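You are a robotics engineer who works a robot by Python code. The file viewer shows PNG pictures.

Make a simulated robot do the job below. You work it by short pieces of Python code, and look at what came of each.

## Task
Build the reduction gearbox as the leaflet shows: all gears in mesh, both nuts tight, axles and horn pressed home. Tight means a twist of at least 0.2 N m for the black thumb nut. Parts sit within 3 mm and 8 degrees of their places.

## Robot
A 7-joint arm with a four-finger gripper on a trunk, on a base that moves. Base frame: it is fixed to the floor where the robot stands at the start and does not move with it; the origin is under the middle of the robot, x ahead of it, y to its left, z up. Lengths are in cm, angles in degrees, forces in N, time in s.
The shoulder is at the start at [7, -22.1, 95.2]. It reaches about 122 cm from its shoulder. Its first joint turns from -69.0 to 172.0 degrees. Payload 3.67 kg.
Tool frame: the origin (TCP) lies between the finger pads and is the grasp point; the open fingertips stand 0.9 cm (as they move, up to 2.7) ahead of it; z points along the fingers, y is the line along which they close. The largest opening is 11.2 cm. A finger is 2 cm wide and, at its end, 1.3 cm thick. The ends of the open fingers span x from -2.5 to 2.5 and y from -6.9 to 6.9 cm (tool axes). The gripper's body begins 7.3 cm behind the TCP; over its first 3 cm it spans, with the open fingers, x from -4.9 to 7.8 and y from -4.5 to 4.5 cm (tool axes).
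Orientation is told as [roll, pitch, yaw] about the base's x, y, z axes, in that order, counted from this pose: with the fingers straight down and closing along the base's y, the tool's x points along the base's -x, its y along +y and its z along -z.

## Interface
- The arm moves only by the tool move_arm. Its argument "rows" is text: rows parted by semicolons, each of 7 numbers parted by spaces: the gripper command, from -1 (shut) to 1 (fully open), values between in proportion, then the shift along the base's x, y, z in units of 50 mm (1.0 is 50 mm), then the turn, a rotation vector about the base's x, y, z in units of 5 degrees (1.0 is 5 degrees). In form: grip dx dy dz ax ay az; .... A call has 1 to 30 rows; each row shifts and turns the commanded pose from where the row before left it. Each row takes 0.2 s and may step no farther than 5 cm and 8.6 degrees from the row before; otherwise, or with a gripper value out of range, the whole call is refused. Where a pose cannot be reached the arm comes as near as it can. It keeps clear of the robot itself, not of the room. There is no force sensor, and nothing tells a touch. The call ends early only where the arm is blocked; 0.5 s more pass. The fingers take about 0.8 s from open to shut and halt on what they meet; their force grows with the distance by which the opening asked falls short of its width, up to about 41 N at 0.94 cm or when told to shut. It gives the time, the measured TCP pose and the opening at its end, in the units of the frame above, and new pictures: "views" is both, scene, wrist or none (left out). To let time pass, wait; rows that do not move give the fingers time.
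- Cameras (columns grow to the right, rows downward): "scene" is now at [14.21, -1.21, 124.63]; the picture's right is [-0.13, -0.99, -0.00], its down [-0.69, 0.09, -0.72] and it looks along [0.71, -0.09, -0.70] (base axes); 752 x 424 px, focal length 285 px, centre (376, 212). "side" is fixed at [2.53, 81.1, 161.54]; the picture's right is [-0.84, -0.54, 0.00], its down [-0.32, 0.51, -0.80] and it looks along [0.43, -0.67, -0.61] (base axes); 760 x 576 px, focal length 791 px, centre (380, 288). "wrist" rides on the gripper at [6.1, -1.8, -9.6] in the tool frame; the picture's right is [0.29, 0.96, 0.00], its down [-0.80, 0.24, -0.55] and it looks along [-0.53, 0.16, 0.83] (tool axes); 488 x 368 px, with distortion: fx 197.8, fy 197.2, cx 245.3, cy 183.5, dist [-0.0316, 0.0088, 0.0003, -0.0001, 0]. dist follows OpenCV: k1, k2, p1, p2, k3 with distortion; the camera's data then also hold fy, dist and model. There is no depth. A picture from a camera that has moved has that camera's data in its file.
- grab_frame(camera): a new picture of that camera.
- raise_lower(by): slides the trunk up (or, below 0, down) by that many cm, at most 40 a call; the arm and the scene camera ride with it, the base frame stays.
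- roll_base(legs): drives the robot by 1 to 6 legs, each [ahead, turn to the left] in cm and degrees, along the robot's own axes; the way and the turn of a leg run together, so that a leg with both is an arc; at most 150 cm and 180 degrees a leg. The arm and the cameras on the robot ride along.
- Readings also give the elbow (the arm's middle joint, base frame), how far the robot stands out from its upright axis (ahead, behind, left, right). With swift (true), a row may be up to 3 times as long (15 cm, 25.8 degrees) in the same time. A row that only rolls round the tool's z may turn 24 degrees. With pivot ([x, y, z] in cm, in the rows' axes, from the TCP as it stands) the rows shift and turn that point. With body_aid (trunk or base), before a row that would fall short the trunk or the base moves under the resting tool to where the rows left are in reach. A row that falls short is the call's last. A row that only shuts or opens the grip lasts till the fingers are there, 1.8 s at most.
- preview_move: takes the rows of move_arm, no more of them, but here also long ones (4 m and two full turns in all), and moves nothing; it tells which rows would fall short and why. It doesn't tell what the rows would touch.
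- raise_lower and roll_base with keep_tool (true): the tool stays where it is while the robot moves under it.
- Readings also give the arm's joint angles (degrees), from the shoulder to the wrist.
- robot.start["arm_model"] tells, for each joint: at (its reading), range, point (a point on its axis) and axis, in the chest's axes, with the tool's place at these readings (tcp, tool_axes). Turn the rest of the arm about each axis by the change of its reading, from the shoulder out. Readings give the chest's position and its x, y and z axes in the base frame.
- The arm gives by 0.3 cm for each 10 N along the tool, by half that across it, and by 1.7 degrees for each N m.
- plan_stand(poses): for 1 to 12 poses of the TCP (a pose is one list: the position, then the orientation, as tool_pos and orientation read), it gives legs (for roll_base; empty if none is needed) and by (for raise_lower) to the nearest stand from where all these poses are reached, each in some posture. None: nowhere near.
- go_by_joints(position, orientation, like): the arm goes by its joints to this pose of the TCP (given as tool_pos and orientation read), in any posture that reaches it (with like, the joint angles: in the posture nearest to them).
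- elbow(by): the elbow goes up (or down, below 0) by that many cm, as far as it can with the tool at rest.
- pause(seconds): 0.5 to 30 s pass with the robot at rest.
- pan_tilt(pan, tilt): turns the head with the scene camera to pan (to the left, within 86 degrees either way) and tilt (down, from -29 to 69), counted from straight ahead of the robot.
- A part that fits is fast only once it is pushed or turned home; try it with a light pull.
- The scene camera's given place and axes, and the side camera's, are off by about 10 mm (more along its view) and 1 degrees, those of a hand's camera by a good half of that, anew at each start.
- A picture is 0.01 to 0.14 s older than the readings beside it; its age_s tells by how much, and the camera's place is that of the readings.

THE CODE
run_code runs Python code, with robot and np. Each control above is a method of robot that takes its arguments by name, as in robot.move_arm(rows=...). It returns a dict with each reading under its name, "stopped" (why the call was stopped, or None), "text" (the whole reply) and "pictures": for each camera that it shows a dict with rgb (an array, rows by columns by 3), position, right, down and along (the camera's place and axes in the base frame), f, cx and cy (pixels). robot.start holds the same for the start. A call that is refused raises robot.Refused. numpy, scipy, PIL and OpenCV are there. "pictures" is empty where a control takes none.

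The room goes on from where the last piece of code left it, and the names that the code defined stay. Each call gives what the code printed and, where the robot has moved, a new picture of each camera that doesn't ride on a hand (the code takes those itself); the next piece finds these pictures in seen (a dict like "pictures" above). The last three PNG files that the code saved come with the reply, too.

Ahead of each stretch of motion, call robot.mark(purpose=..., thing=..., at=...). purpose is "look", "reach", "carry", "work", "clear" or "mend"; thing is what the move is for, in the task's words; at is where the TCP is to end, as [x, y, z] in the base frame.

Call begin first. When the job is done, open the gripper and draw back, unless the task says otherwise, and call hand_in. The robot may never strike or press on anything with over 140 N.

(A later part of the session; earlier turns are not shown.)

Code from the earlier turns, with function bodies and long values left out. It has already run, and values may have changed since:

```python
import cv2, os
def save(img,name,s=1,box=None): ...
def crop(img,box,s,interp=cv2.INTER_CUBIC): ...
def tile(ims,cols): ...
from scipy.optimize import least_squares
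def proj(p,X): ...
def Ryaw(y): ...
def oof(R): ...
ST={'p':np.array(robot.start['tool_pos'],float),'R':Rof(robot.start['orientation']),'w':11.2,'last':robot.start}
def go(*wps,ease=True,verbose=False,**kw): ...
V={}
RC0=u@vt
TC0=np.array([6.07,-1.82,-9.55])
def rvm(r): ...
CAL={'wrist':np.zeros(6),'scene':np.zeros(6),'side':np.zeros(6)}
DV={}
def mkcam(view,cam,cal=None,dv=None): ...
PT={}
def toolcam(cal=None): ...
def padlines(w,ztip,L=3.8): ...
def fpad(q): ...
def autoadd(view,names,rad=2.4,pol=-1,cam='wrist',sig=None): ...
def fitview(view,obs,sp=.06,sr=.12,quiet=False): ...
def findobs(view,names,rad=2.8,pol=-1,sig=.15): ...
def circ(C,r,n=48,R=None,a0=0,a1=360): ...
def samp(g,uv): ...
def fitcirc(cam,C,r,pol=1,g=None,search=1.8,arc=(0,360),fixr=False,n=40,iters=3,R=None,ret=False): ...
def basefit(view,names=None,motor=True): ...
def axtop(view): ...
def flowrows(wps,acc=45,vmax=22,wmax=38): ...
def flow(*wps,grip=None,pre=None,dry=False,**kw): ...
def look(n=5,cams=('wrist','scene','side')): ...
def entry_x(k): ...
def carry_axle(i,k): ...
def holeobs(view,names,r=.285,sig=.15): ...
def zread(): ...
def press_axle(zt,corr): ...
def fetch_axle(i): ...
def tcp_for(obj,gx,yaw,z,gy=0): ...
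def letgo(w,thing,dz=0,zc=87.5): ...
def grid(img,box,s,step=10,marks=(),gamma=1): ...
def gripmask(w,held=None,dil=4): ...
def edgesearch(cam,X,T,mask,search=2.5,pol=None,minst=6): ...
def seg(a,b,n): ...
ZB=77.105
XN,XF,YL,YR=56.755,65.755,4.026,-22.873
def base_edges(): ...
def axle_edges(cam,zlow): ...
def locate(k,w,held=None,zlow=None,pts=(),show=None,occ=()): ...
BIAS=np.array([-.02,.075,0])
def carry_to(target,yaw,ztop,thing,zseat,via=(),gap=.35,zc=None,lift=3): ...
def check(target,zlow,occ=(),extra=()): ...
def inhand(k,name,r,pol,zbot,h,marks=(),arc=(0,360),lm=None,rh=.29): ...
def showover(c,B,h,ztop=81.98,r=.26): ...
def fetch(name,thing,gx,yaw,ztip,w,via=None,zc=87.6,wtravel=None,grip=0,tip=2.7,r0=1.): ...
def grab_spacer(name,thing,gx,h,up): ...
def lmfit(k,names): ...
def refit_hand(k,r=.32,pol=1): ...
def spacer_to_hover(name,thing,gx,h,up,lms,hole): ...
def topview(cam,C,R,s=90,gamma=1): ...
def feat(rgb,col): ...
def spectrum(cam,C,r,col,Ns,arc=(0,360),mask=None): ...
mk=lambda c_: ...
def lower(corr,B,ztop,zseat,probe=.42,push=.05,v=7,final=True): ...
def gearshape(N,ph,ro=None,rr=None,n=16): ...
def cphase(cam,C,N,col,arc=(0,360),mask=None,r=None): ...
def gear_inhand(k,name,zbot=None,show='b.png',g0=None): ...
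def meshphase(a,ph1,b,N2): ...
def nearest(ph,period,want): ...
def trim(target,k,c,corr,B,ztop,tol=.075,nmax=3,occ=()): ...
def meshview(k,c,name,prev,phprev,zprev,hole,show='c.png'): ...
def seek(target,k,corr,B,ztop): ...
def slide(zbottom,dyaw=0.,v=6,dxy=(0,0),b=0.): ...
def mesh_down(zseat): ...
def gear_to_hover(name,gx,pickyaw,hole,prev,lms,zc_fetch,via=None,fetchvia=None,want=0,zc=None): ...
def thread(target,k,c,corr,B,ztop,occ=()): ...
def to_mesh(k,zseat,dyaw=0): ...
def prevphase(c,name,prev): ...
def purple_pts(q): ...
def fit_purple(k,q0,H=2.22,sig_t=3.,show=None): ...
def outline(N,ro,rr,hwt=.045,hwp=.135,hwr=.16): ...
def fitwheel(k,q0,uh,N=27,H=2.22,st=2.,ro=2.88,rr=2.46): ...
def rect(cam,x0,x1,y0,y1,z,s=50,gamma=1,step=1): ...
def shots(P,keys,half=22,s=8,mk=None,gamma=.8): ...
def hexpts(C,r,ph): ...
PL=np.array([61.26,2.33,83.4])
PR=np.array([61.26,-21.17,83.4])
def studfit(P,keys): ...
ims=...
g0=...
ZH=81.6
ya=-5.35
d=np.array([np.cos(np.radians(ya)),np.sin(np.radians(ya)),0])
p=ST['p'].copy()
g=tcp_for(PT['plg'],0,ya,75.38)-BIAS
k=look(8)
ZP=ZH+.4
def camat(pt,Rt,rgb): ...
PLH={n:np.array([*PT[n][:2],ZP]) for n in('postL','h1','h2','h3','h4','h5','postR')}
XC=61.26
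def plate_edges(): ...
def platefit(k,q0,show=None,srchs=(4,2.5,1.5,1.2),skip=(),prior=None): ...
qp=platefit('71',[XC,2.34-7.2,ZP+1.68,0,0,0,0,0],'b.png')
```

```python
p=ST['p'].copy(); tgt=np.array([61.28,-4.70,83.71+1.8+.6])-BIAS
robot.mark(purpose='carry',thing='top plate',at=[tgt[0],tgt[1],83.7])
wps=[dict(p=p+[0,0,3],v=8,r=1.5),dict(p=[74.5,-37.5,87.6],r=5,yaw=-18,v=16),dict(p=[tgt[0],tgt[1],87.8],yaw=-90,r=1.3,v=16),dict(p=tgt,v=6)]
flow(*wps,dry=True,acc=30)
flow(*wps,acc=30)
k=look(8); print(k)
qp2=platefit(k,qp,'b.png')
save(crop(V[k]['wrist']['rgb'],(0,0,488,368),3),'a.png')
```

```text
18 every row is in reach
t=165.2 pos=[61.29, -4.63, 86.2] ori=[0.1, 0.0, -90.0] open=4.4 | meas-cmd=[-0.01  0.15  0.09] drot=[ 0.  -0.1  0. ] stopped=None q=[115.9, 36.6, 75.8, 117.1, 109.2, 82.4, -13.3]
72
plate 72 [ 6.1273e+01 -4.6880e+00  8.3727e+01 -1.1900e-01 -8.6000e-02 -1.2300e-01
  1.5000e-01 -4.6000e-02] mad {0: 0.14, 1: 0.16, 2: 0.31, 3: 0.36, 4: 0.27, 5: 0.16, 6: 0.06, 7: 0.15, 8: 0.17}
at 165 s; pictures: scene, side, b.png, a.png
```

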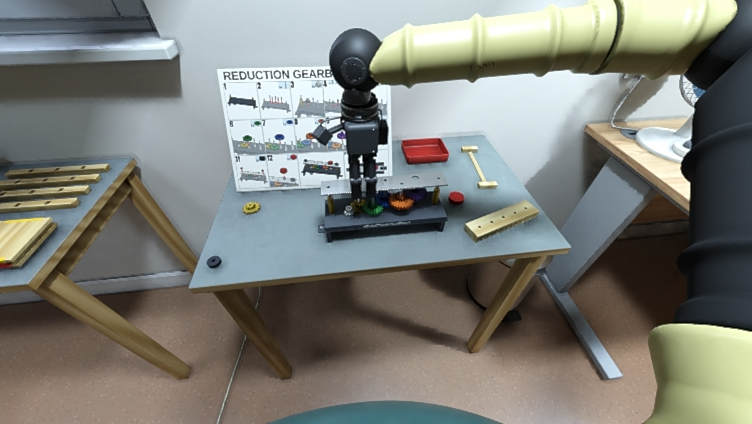

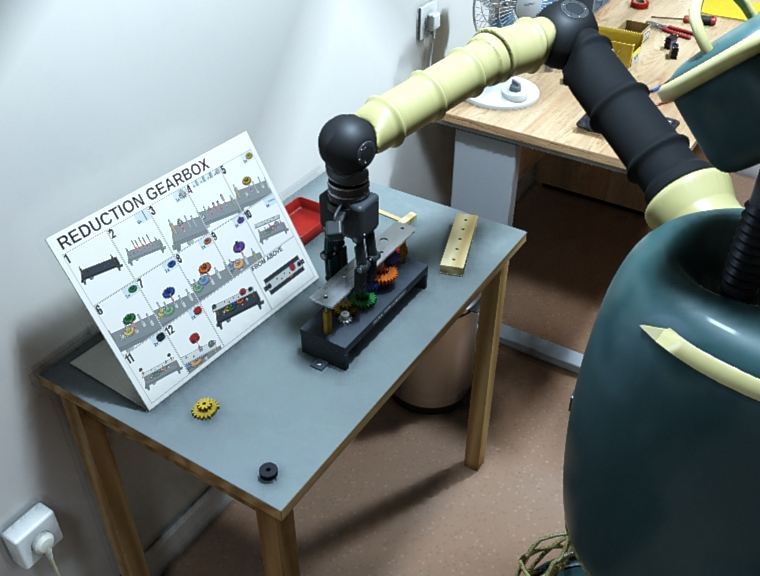

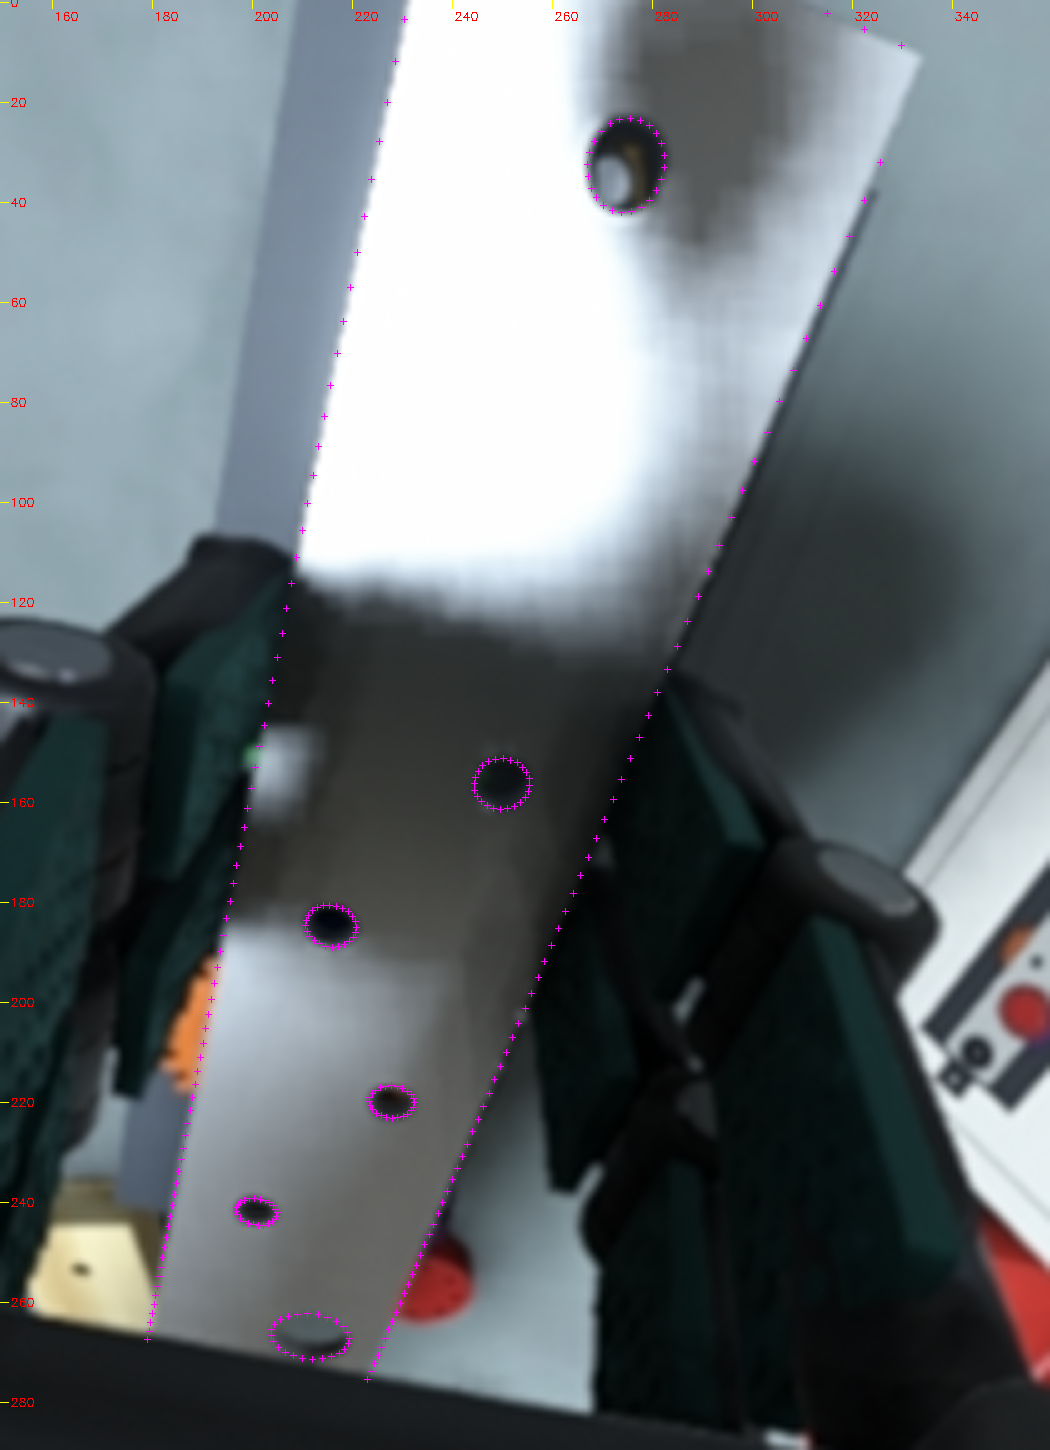

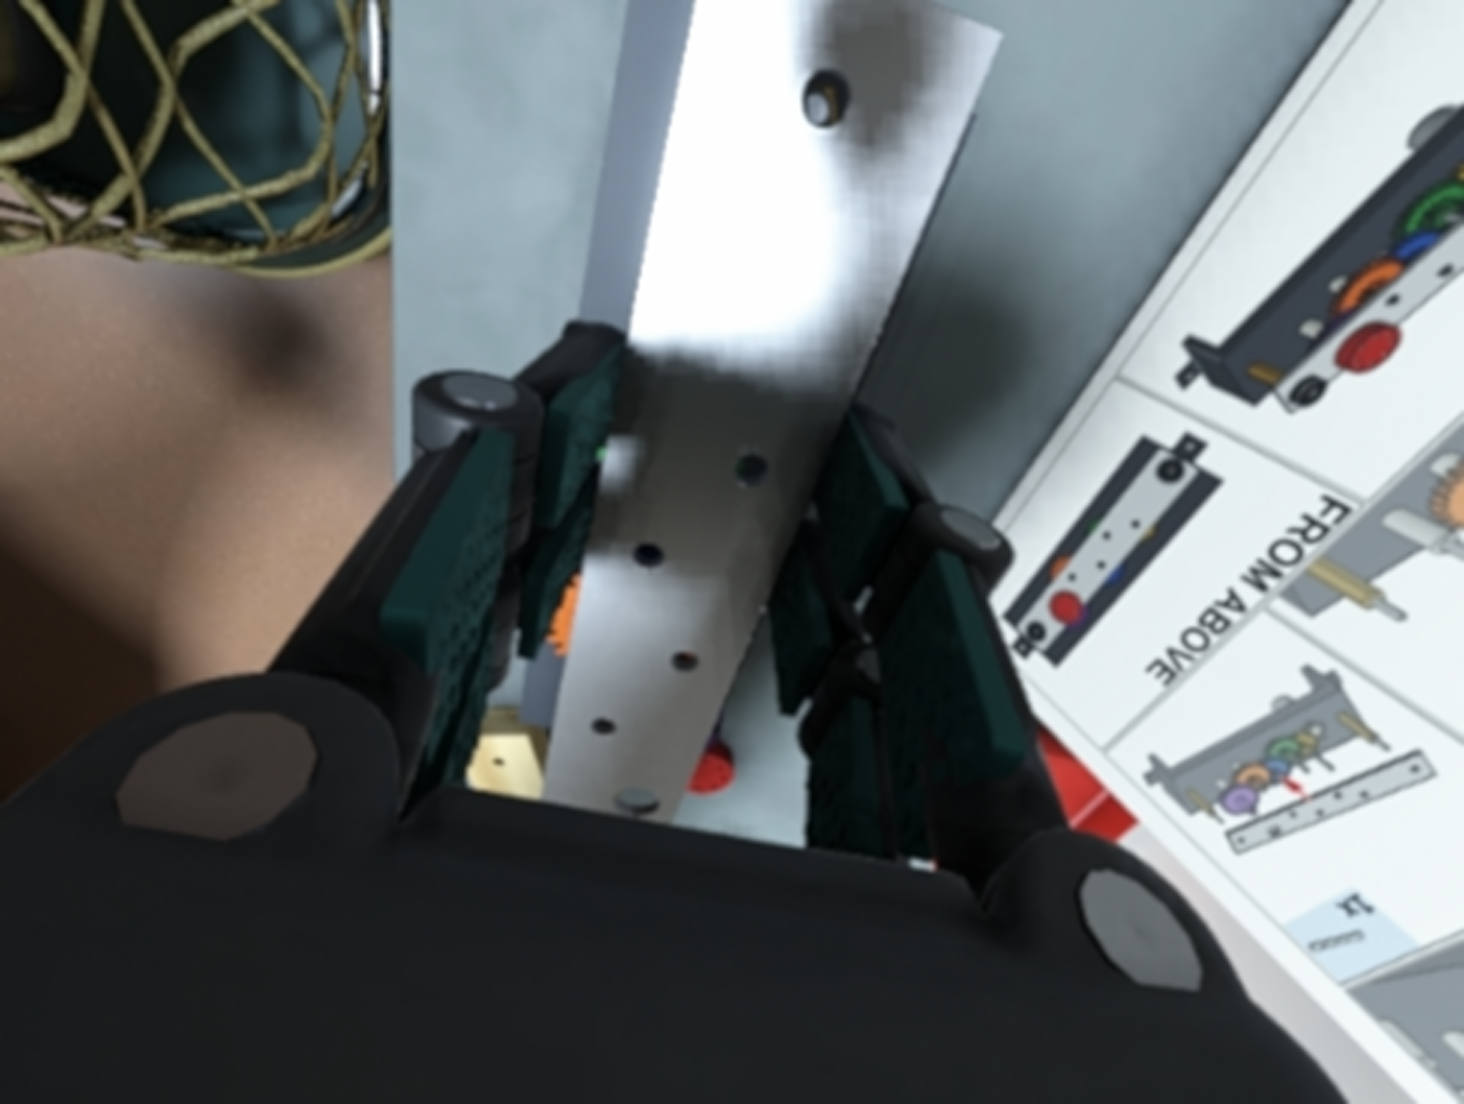

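```python
def locate_pl(k,qp,stud=None,show='a.png'):
    DV[k]=np.zeros(6); m=gripmask(4.4,dil=3)
    cp=camat(qp[:3],rvm(qp[3:6])@Ryaw(-90),None)
    q_=proj(cp,np.array([[XC+s*2.2,y,ZP] for s in(-1,1) for y in np.linspace(3.84,-18,20)]))
    cv2.fillConvexPoly(mm:=np.zeros_like(m),cv2.convexHull(np.round(q_).astype(np.int32)),1); m|=cv2.dilate(mm,np.ones((5,5),np.uint8))
    S=[seg((XN,YL,ZB),(XN,YR,ZB),120),seg((XN,YR,ZB),(XF,YR,ZB),40),seg((XF,YL,ZB),(XF,YR,ZB),60)]
    X0=np.concatenate([s[0] for s in S]); T0=np.concatenate([s[1] for s in S])
    for srch in(3,2,1.5):
        c_=mkcam(k,'wrist'); i,uv,N,st=edgesearch(c_,X0,T0,m,srch); X=X0[i]
        def f(q):
            cq=mkcam(k,'wrist',dv=q); r=[((proj(cq,X)-uv)*N).sum(1)/.6,q[:3]/.06,q[3:]/.1]
            if stud is not None: r.append((proj(cq,PT['postL'])[0]-stud)/.3)
            return np.concatenate(r)
        s=least_squares(f,DV[k],loss='soft_l1'); DV[k]=s.x
    c_=mkcam(k,'wrist'); pt,Rt=c_['tool']
    print('n',len(i),'mad',np.round(np.median(abs(s.fun[:len(i)]))*.6,2),'dv',np.round(s.x,2),'tool',np.round(pt,3),np.round(oof(Rt),2),'tool-cmd',np.round(pt-V[k]['cmd'][0],3))
    Ri=rvm(qp[3:6])@Ryaw(-90); out={}
    for n in('postL','h5','postR'):
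        Pw=pt+Rt@Ri.T@(PLH[n]-[0,0,.4]-qp[:3]); out[n]=Pw; print('  ',n,'hole bottom',np.round(Pw,3),'corr',np.round(PT[n][:2]-Pw[:2],3))
    if show:
        mk=[proj(c_,circ(PT['postL'],.24)),proj(c_,circ(PT['postL']-[0,0,.06],.3))]
        save(tile([grid(c_['rgb'],(255,12,295,52),18,marks=mk),grid(c_['rgb'],(255,12,295,52),18,gamma=.7),grid(c_['rgb'],(150,0,330,290),2.5,step=20,marks=list(uv))],3),show)
    return c_,out
qpm=(qp+qp2)/2
c,out=locate_pl(k,qp2); print(proj(c,PT['postL']))
c,out=locate_pl(k,qp,show=None)
```

```text
n 31 mad 0.1 dv [-0.01 -0.    0.    0.    0.    0.  ] tool [61.309 -4.721 86.152] [ 1.200e-01  1.000e-02 -8.993e+01] tool-cmd [0.009 0.054 0.042]
   postL hole bottom [61.27   2.311 84.042] corr [-0.014  0.029]
   h5 hole bottom [ 62.146 -16.292  84.   ] corr [-0.077  0.026]
   postR hole bottom [ 61.359 -21.219  83.989] corr [-0.094  0.029]
[[272.20978054  33.78698864]]
n 31 mad 0.1 dv [-0.01 -0.    0.    0.    0.    0.  ] tool [61.309 -4.721 86.152] [ 1.200e-01  1.000e-02 -8.993e+01] tool-cmd [0.009 0.054 0.042]
   postL hole bottom [61.276  2.32  84.052] corr [-0.02  0.02]
   h5 hole bottom [ 62.139 -16.283  84.027] corr [-0.07   0.018]
   postR hole bottom [ 61.348 -21.21   84.01 ] corr [-0.083  0.02 ]
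at 165 s; pictures: none, as the robot has not moved
```

```python
c,out=locate_pl(k,qp2,show='d.png')
```

```text
n 31 mad 0.1 dv [-0.01 -0.    0.    0.    0.    0.  ] tool [61.309 -4.721 86.152] [ 1.200e-01  1.000e-02 -8.993e+01] tool-cmd [0.009 0.054 0.042]
   postL hole bottom [61.27   2.311 84.042] corr [-0.014  0.029]
   h5 hole bottom [ 62.146 -16.292  84.   ] corr [-0.077  0.026]
   postR hole bottom [ 61.359 -21.219  83.989] corr [-0.094  0.029]
at 165 s; pictures: none, as the robot has not moved
```

View /workdir/runs/start0/d.png

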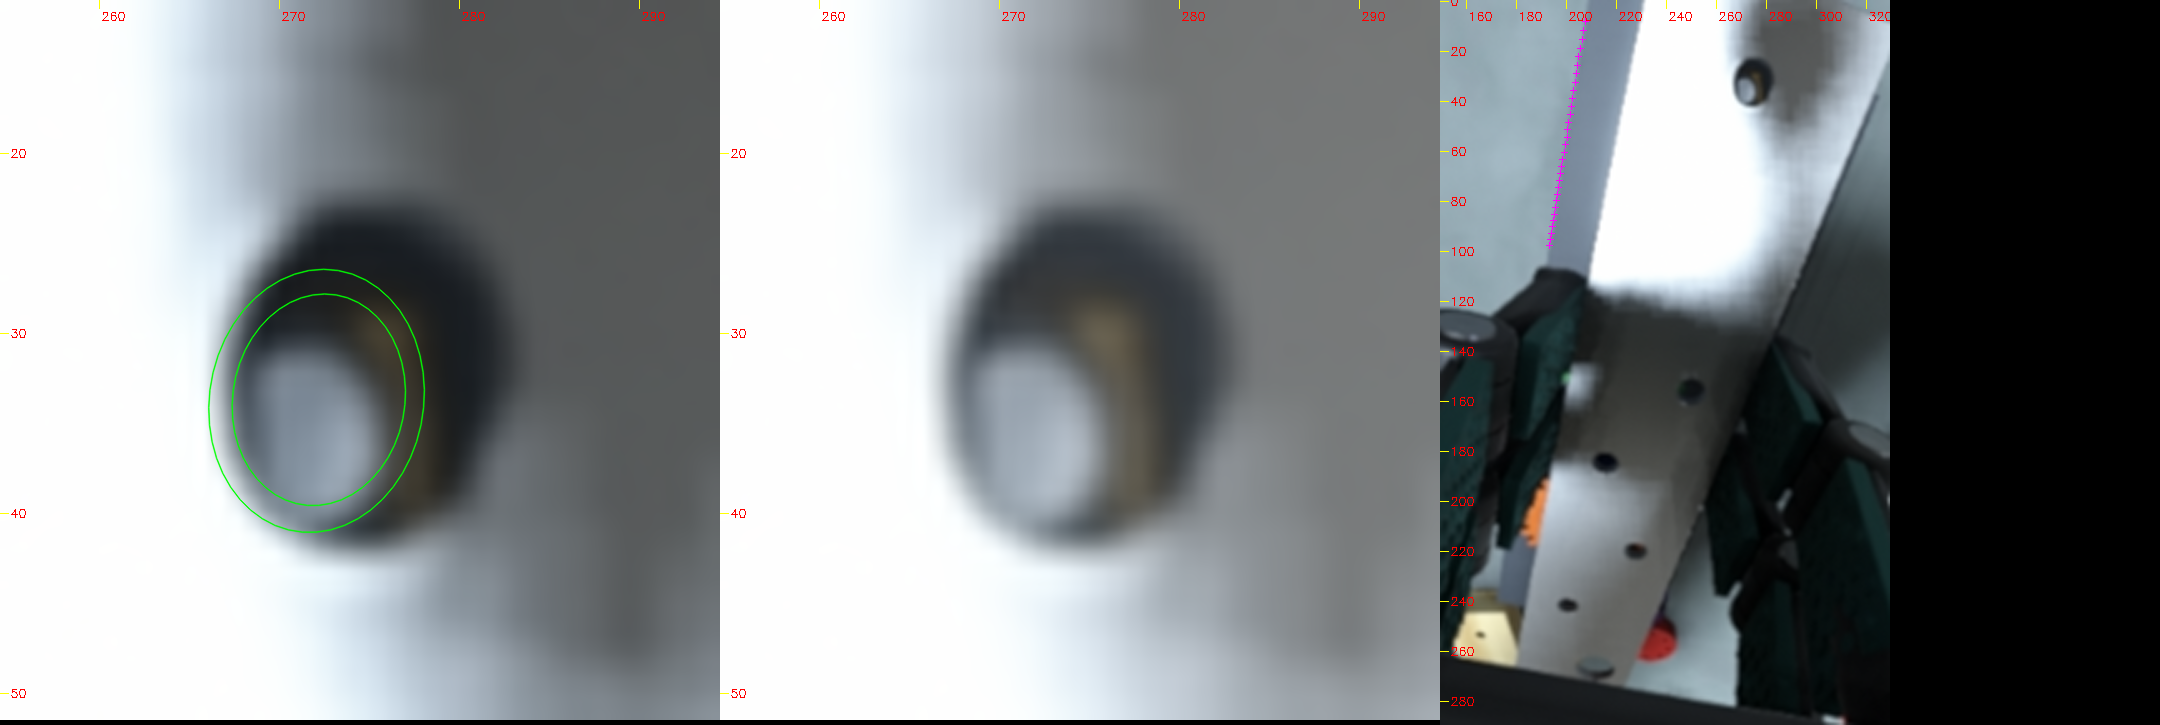

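```python
def locate_pl(k,qp,stud=None,show='a.png'):
    DV[k]=np.zeros(6); m=gripmask(4.4,dil=3)
    cv2.fillPoly(m,[np.array([[174,223],[186,223],[182,250],[164,250],[166,236]])],0)
    cp=camat(qp[:3],rvm(qp[3:6])@Ryaw(-90),None)
    q_=proj(cp,np.array([[XC+s*2.2,y,ZP] for s in(-1,1) for y in np.linspace(3.84,-18,20)]))
    cv2.fillConvexPoly(mm:=np.zeros_like(m),cv2.convexHull(np.round(q_).astype(np.int32)),1); m|=cv2.dilate(mm,np.ones((5,5),np.uint8))
    S=[seg((XN,YL,ZB),(XN,YR+.3,ZB),120),seg((XN+.2,YR,ZB),(XF,YR,ZB),60),seg((XF,YL,ZB),(XF,YR,ZB),60)]
    X0=np.concatenate([s[0] for s in S]); T0=np.concatenate([s[1] for s in S])
    for srch in(3,2,1.5):
        c_=mkcam(k,'wrist'); i,uv,N,st=edgesearch(c_,X0,T0,m,srch); X=X0[i]
        def f(q):
            cq=mkcam(k,'wrist',dv=q); r=[((proj(cq,X)-uv)*N).sum(1)/.6,q[:3]/.06,q[3:]/.1]
            if stud is not None: r.append((proj(cq,PT['postL'])[0]-stud)/.3)
            return np.concatenate(r)
        s=least_squares(f,DV[k],loss='soft_l1'); DV[k]=s.x
    c_=mkcam(k,'wrist'); pt,Rt=c_['tool']
    print('n',len(i),'mad',np.round(np.median(abs(s.fun[:len(i)]))*.6,2),'dv',np.round(s.x,2),'tool',np.round(pt,3),np.round(oof(Rt),2).tolist(),'tool-cmd',np.round(pt-V[k]['cmd'][0],3))
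    Ri=rvm(qp[3:6])@Ryaw(-90); out={}
    for n in('postL','h5','postR'):
        Pw=pt+Rt@Ri.T@(PLH[n]-[0,0,.4]-qp[:3]); out[n]=Pw; print('  ',n,'hole bottom',np.round(Pw,3),'corr',np.round(PT[n][:2]-Pw[:2],3))
    if show:
        mk=[proj(c_,circ(PT['postL'],.22)),proj(c_,circ(PT['postL']-[0,0,.08],.3))]
        save(tile([grid(c_['rgb'],(255,12,295,52),15,marks=mk,gamma=.8),grid(c_['rgb'],(155,210,205,260),12,marks=list(uv)+[proj(c_,X0[:120])],gamma=.8),grid(c_['rgb'],(150,0,330,290),2,step=20,marks=list(uv))],3),show)
    return c_,out
c,out=locate_pl(k,qp2,stud=np.array([271.0,35.9]))
# flat radius of a stud top from an earlier view
c_=mkcam('68','wrist'); print(fitcirc(c_,PT['postR'],.22,pol=-1,ret=True,search=1.5))
c_=mkcam('21','wrist'); print(fitcirc(c_,PT['postR'],.22,pol=-1,ret=True,search=1.5))
c_=mkcam('70','wrist'); print(fitcirc(c_,PT['postR'],.22,pol=-1,ret=True,search=1.5))
```

```text
n 48 mad 0.1 dv [ 0.01  0.09  0.01  0.08  0.05 -0.02] tool [61.321 -4.63  86.158] [0.07, 0.09, -89.95] tool-cmd [0.021 0.145 0.048]
   postL hole bottom [61.282  2.405 84.056] corr [-0.026 -0.065]
   h5 hole bottom [ 62.152 -16.197  83.99 ] corr [-0.083 -0.068]
   postR hole bottom [ 61.363 -21.124  83.972] corr [-0.098 -0.066]
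(array([ 61.25920601, -21.21013645,  83.4       ]), np.float64(0.20174006165218658), np.float64(0.16601107777440813), np.int64(40))
(array([ 61.2859755 , -21.15519018,  83.4       ]), np.float64(0.21939347781424307), np.float64(0.26731474679768513), np.int64(40))
(array([ 61.2847994 , -21.21316701,  83.4       ]), np.float64(0.21001172647589075), np.float64(0.21968567078450638), np.int64(40))
at 165 s; pictures: a.png
```

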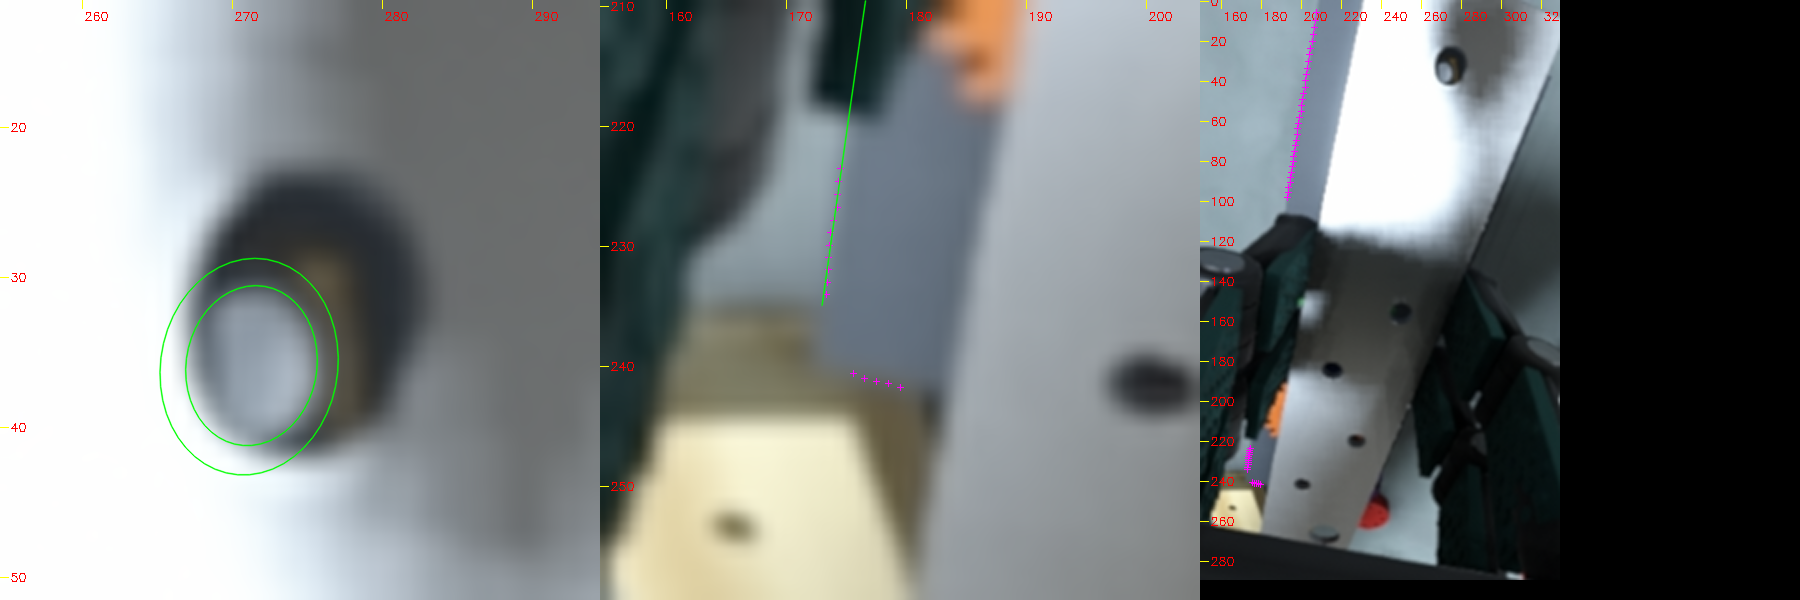

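```python
def plate_move(dxy,dyaw,dz,v=2):
    go(dict(p=ST['p']+[dxy[0],dxy[1],dz],R=rvm([0,0,dyaw])@ST['R'],v=v),ease=False); ST['yaw']+=dyaw
plate_move((-.04,-.055),-.15,-.42)
k=look(8); qp3=platefit(k,qp2)
c,out=locate_pl(k,qp3); print(proj(c,PT['postL']))
```

```text
t=165.9 pos=[61.08, -4.69, 85.84] ori=[0.1, 0.0, -90.0] open=4.4 | meas-cmd=[-0.18  0.14  0.15] drot=[-0.   -0.1   0.15] stopped=None q=[115.8, 36.7, 75.6, 117.3, 108.9, 82.2, -13.3]
plate 73 [ 6.1267e+01 -4.6930e+00  8.3726e+01 -9.2000e-02 -2.1600e-01 -1.0600e-01
  1.5100e-01 -2.4000e-02] mad {0: 0.13, 1: 0.15, 2: 0.36, 3: 0.53, 4: 0.24, 5: 0.2, 6: 0.14, 7: 0.16, 8: 0.16}
n 58 mad 0.1 dv [ 0.07  0.02  0.07  0.08 -0.03  0.04] tool [61.281 -4.722 85.874] [0.1, 0.11, -89.91] tool-cmd [0.021 0.108 0.184]
   postL hole bottom [61.241  2.318 83.773] corr [0.015 0.022]
   h5 hole bottom [ 62.118 -16.285  83.705] corr [-0.049  0.019]
   postR hole bottom [ 61.331 -21.212  83.689] corr [-0.066  0.022]
[[273.38034872  33.64554043]]
at 166 s; pictures: scene, side, a.png
```

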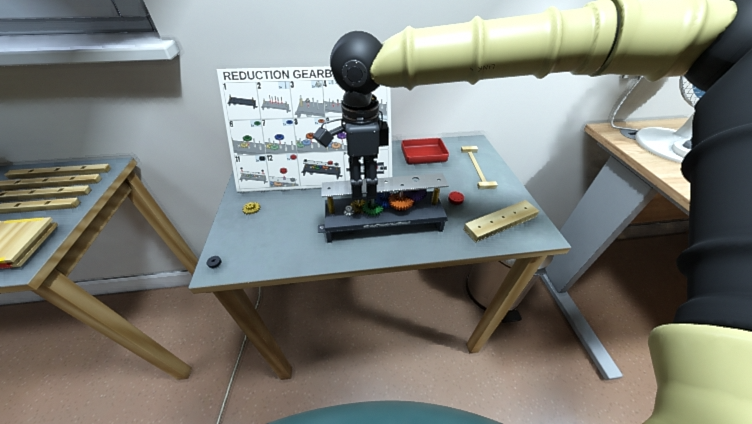

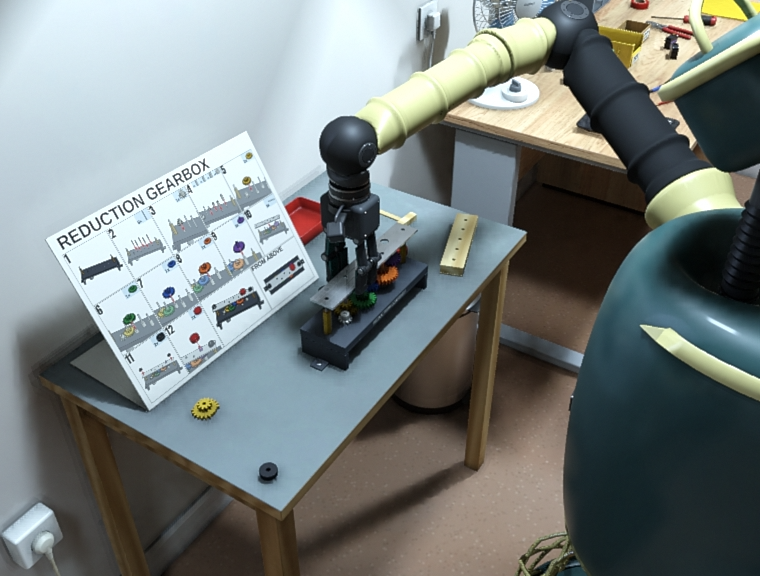

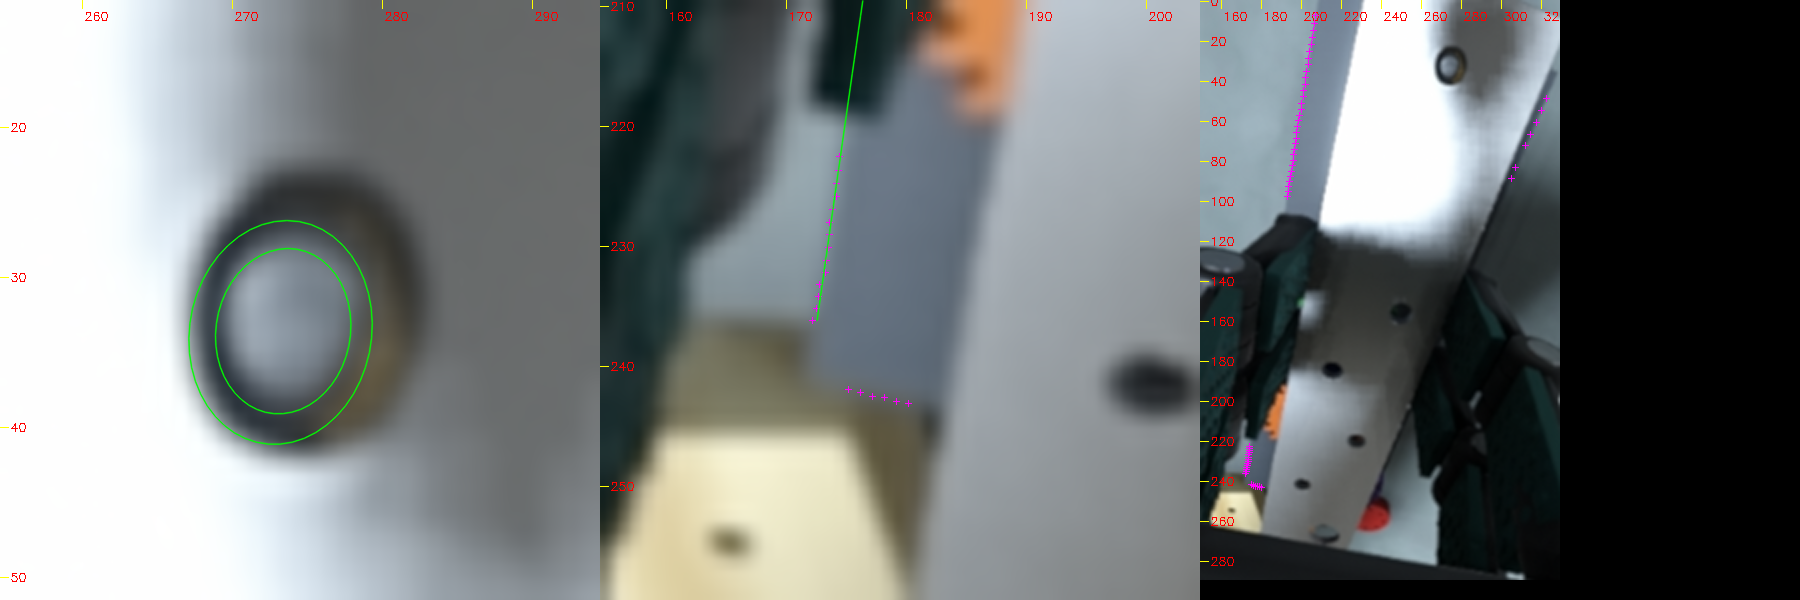

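```python
go(dict(p=ST['p']+[.01,.02,-.12],R=rvm([0,0,-.2])@ST['R'],v=2),dict(p=ST['p']+[.01,.02,-.72],v=1.5),ease=False); ST['yaw']-=.2
k=look(8); qp4=platefit(k,qp3)
c,out=locate_pl(k,qp4); print(proj(c,PT['postL']))
save(tile([crop(V[k]['side']['rgb'],(300,210,440,340),6),crop(V[k]['scene']['rgb'],(315,150,455,240),6)],2),'b.png')
```

```text
t=166.9 pos=[61.26, -4.72, 85.12] ori=[0.1, 0.1, -90.5] open=4.4 | meas-cmd=[-0.01  0.09  0.15] drot=[ 0.1  -0.1  -0.15] stopped=None q=[115.4, 36.7, 75.2, 117.5, 108.4, 81.6, -12.7]
plate 74 [ 6.1281e+01 -4.6950e+00  8.3731e+01  2.3000e-02  2.3000e-01 -1.1400e-01
  1.5700e-01  1.0000e-02] mad {0: 0.11, 1: 0.19, 2: 0.27, 3: 0.56, 4: 0.25, 5: 0.2, 6: 0.05, 7: 0.15, 8: 0.06}
n 82 mad 0.1 dv [-0.    0.07  0.02  0.14 -0.01  0.05] tool [61.305 -4.72  85.15 ] [0.12, 0.22, -90.39] tool-cmd [0.035 0.09  0.18 ]
   postL hole bottom [61.327  2.322 83.043] corr [-0.071  0.018]
   h5 hole bottom [ 62.051 -16.287  82.986] corr [0.018 0.021]
   postR hole bottom [ 61.224 -21.207  82.964] corr [0.041 0.017]
[[273.36357308  31.80964711]]
at 167 s; pictures: scene, side, a.png, b.png
```

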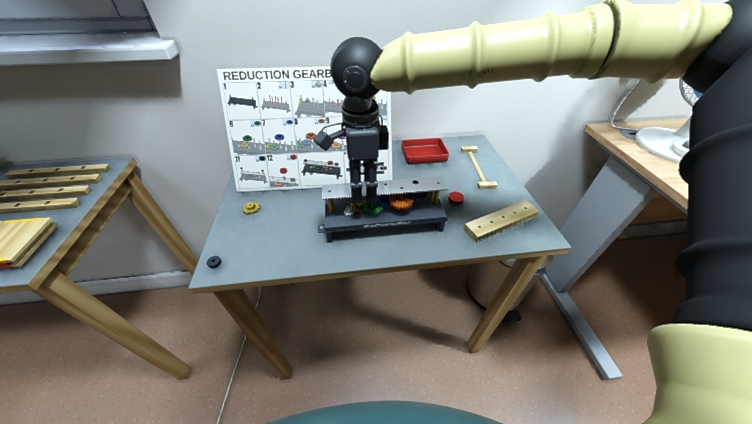

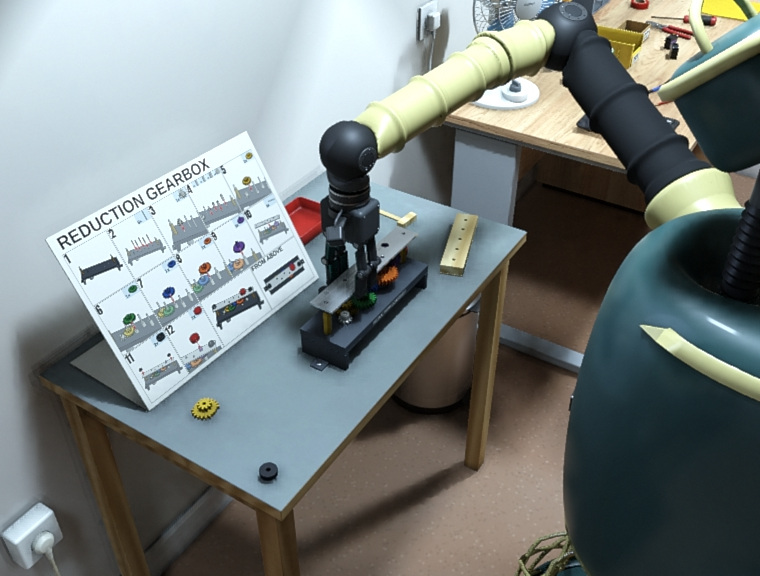

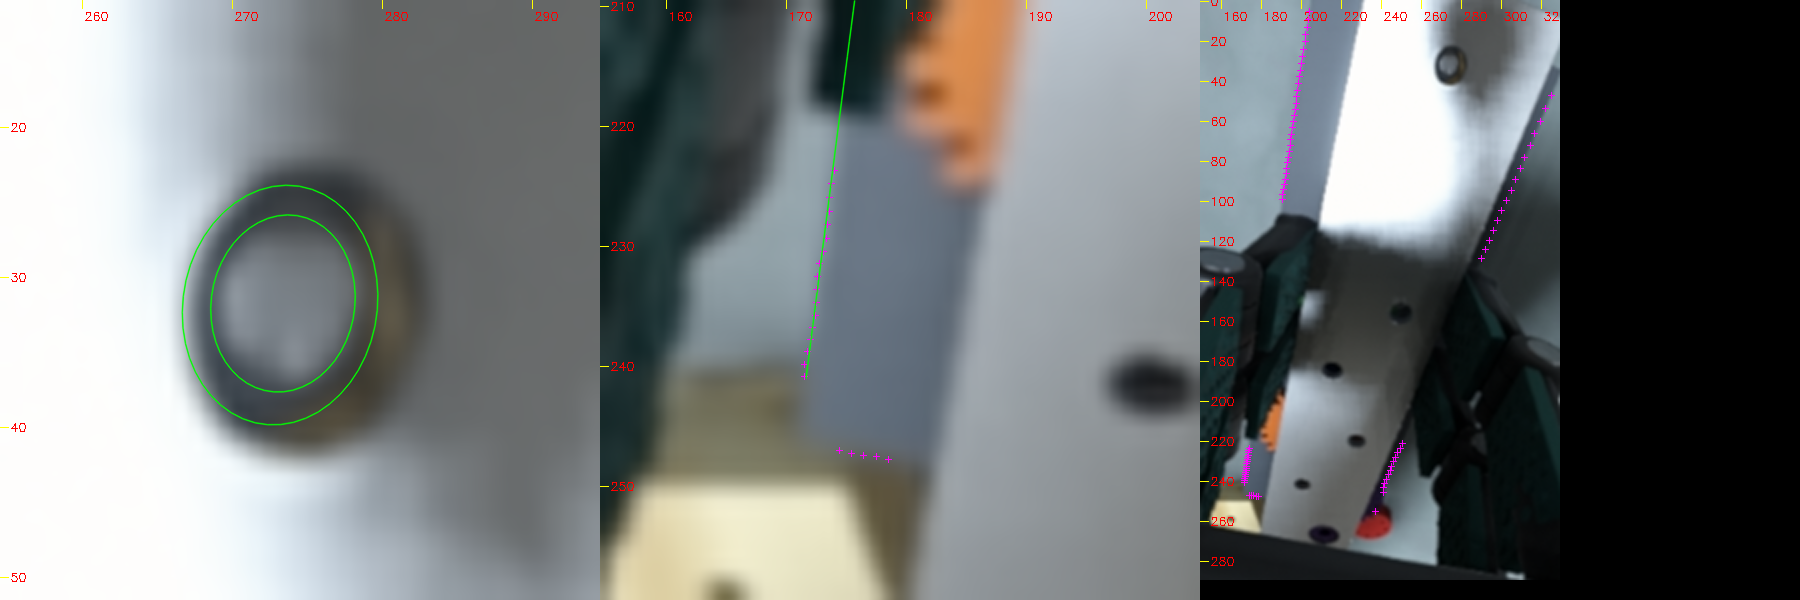

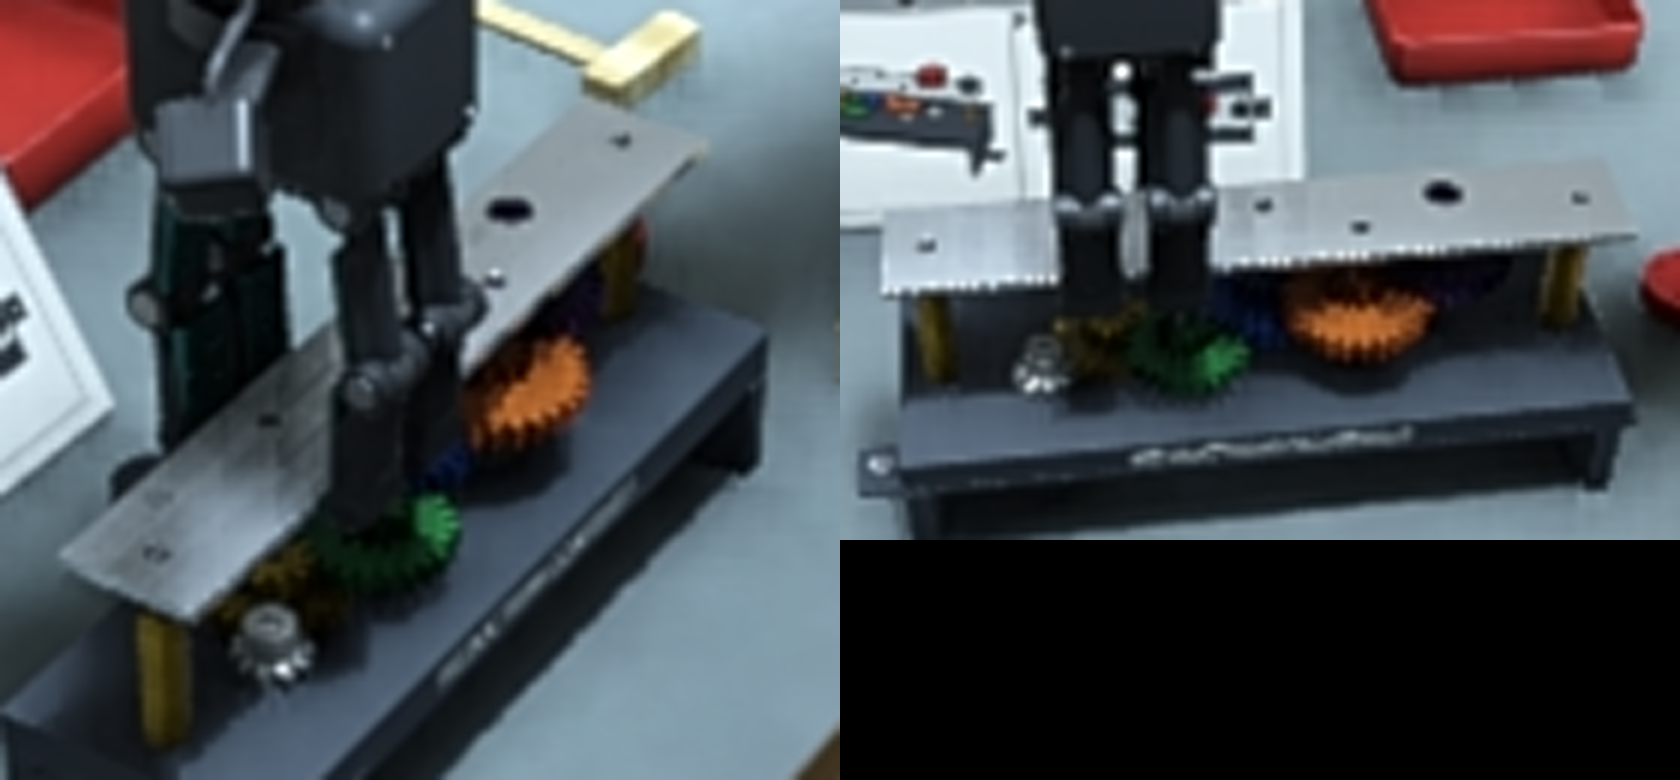

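```python
plate_move((-.015,.01),.15,-.92,v=2)
give=zread()-ST['p'][2]; print('give',give)
if give<.3:
    plate_move((0,0),0,-.58,v=2.5)
k=look(8); qp5=platefit(k,qp4)
c,out=locate_pl(k,qp5,show=None)
save(crop(V[k]['wrist']['rgb'],(150,0,360,290),4),'a.png')
save(tile([crop(V[k]['side']['rgb'],(300,210,440,340),6),crop(V[k]['scene']['rgb'],(315,150,455,240),6)],2),'b.png')
```

```text
t=167.8 pos=[61.25, -4.78, 83.99] ori=[0.1, 0.1, -90.5] open=4.4 | meas-cmd=[-0.01  0.02 -0.06] drot=[ 0.1 -0.1 -0.3] stopped=None q=[114.9, 36.7, 74.6, 117.8, 107.6, 80.9, -12.5]
give -0.05999999999998806
t=168.5 pos=[61.24, -4.91, 83.68] ori=[0.1, 0.0, -90.4] open=4.4 | meas-cmd=[-0.02 -0.11  0.21] drot=[-0.  -0.1 -0.2] stopped=None q=[114.7, 36.6, 74.4, 117.9, 107.3, 80.8, -12.4]
plate 75 [ 6.1278e+01 -4.6930e+00  8.3726e+01  1.9400e-01  1.4300e-01 -1.0900e-01
 -1.4300e-01  2.2000e-02] mad {0: 0.12, 1: 0.15, 2: 0.15, 3: 0.18, 4: 0.25, 5: 0.16, 6: 0.15, 7: 0.16, 8: 0.1}
n 70 mad 0.1 dv [ 0.    0.    0.14 -0.01 -0.    0.05] tool [61.295 -4.9   83.796] [0.05, -0.03, -90.35] tool-cmd [ 0.04  -0.1    0.326]
   postL hole bottom [61.31   2.125 81.642] corr [-0.054  0.215]
   h5 hole bottom [ 62.044 -16.483  81.718] corr [0.025 0.218]
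   postR hole bottom [ 61.219 -21.404  81.734] corr [0.046 0.214]
at 169 s; pictures: scene, side, a.png, b.png
```

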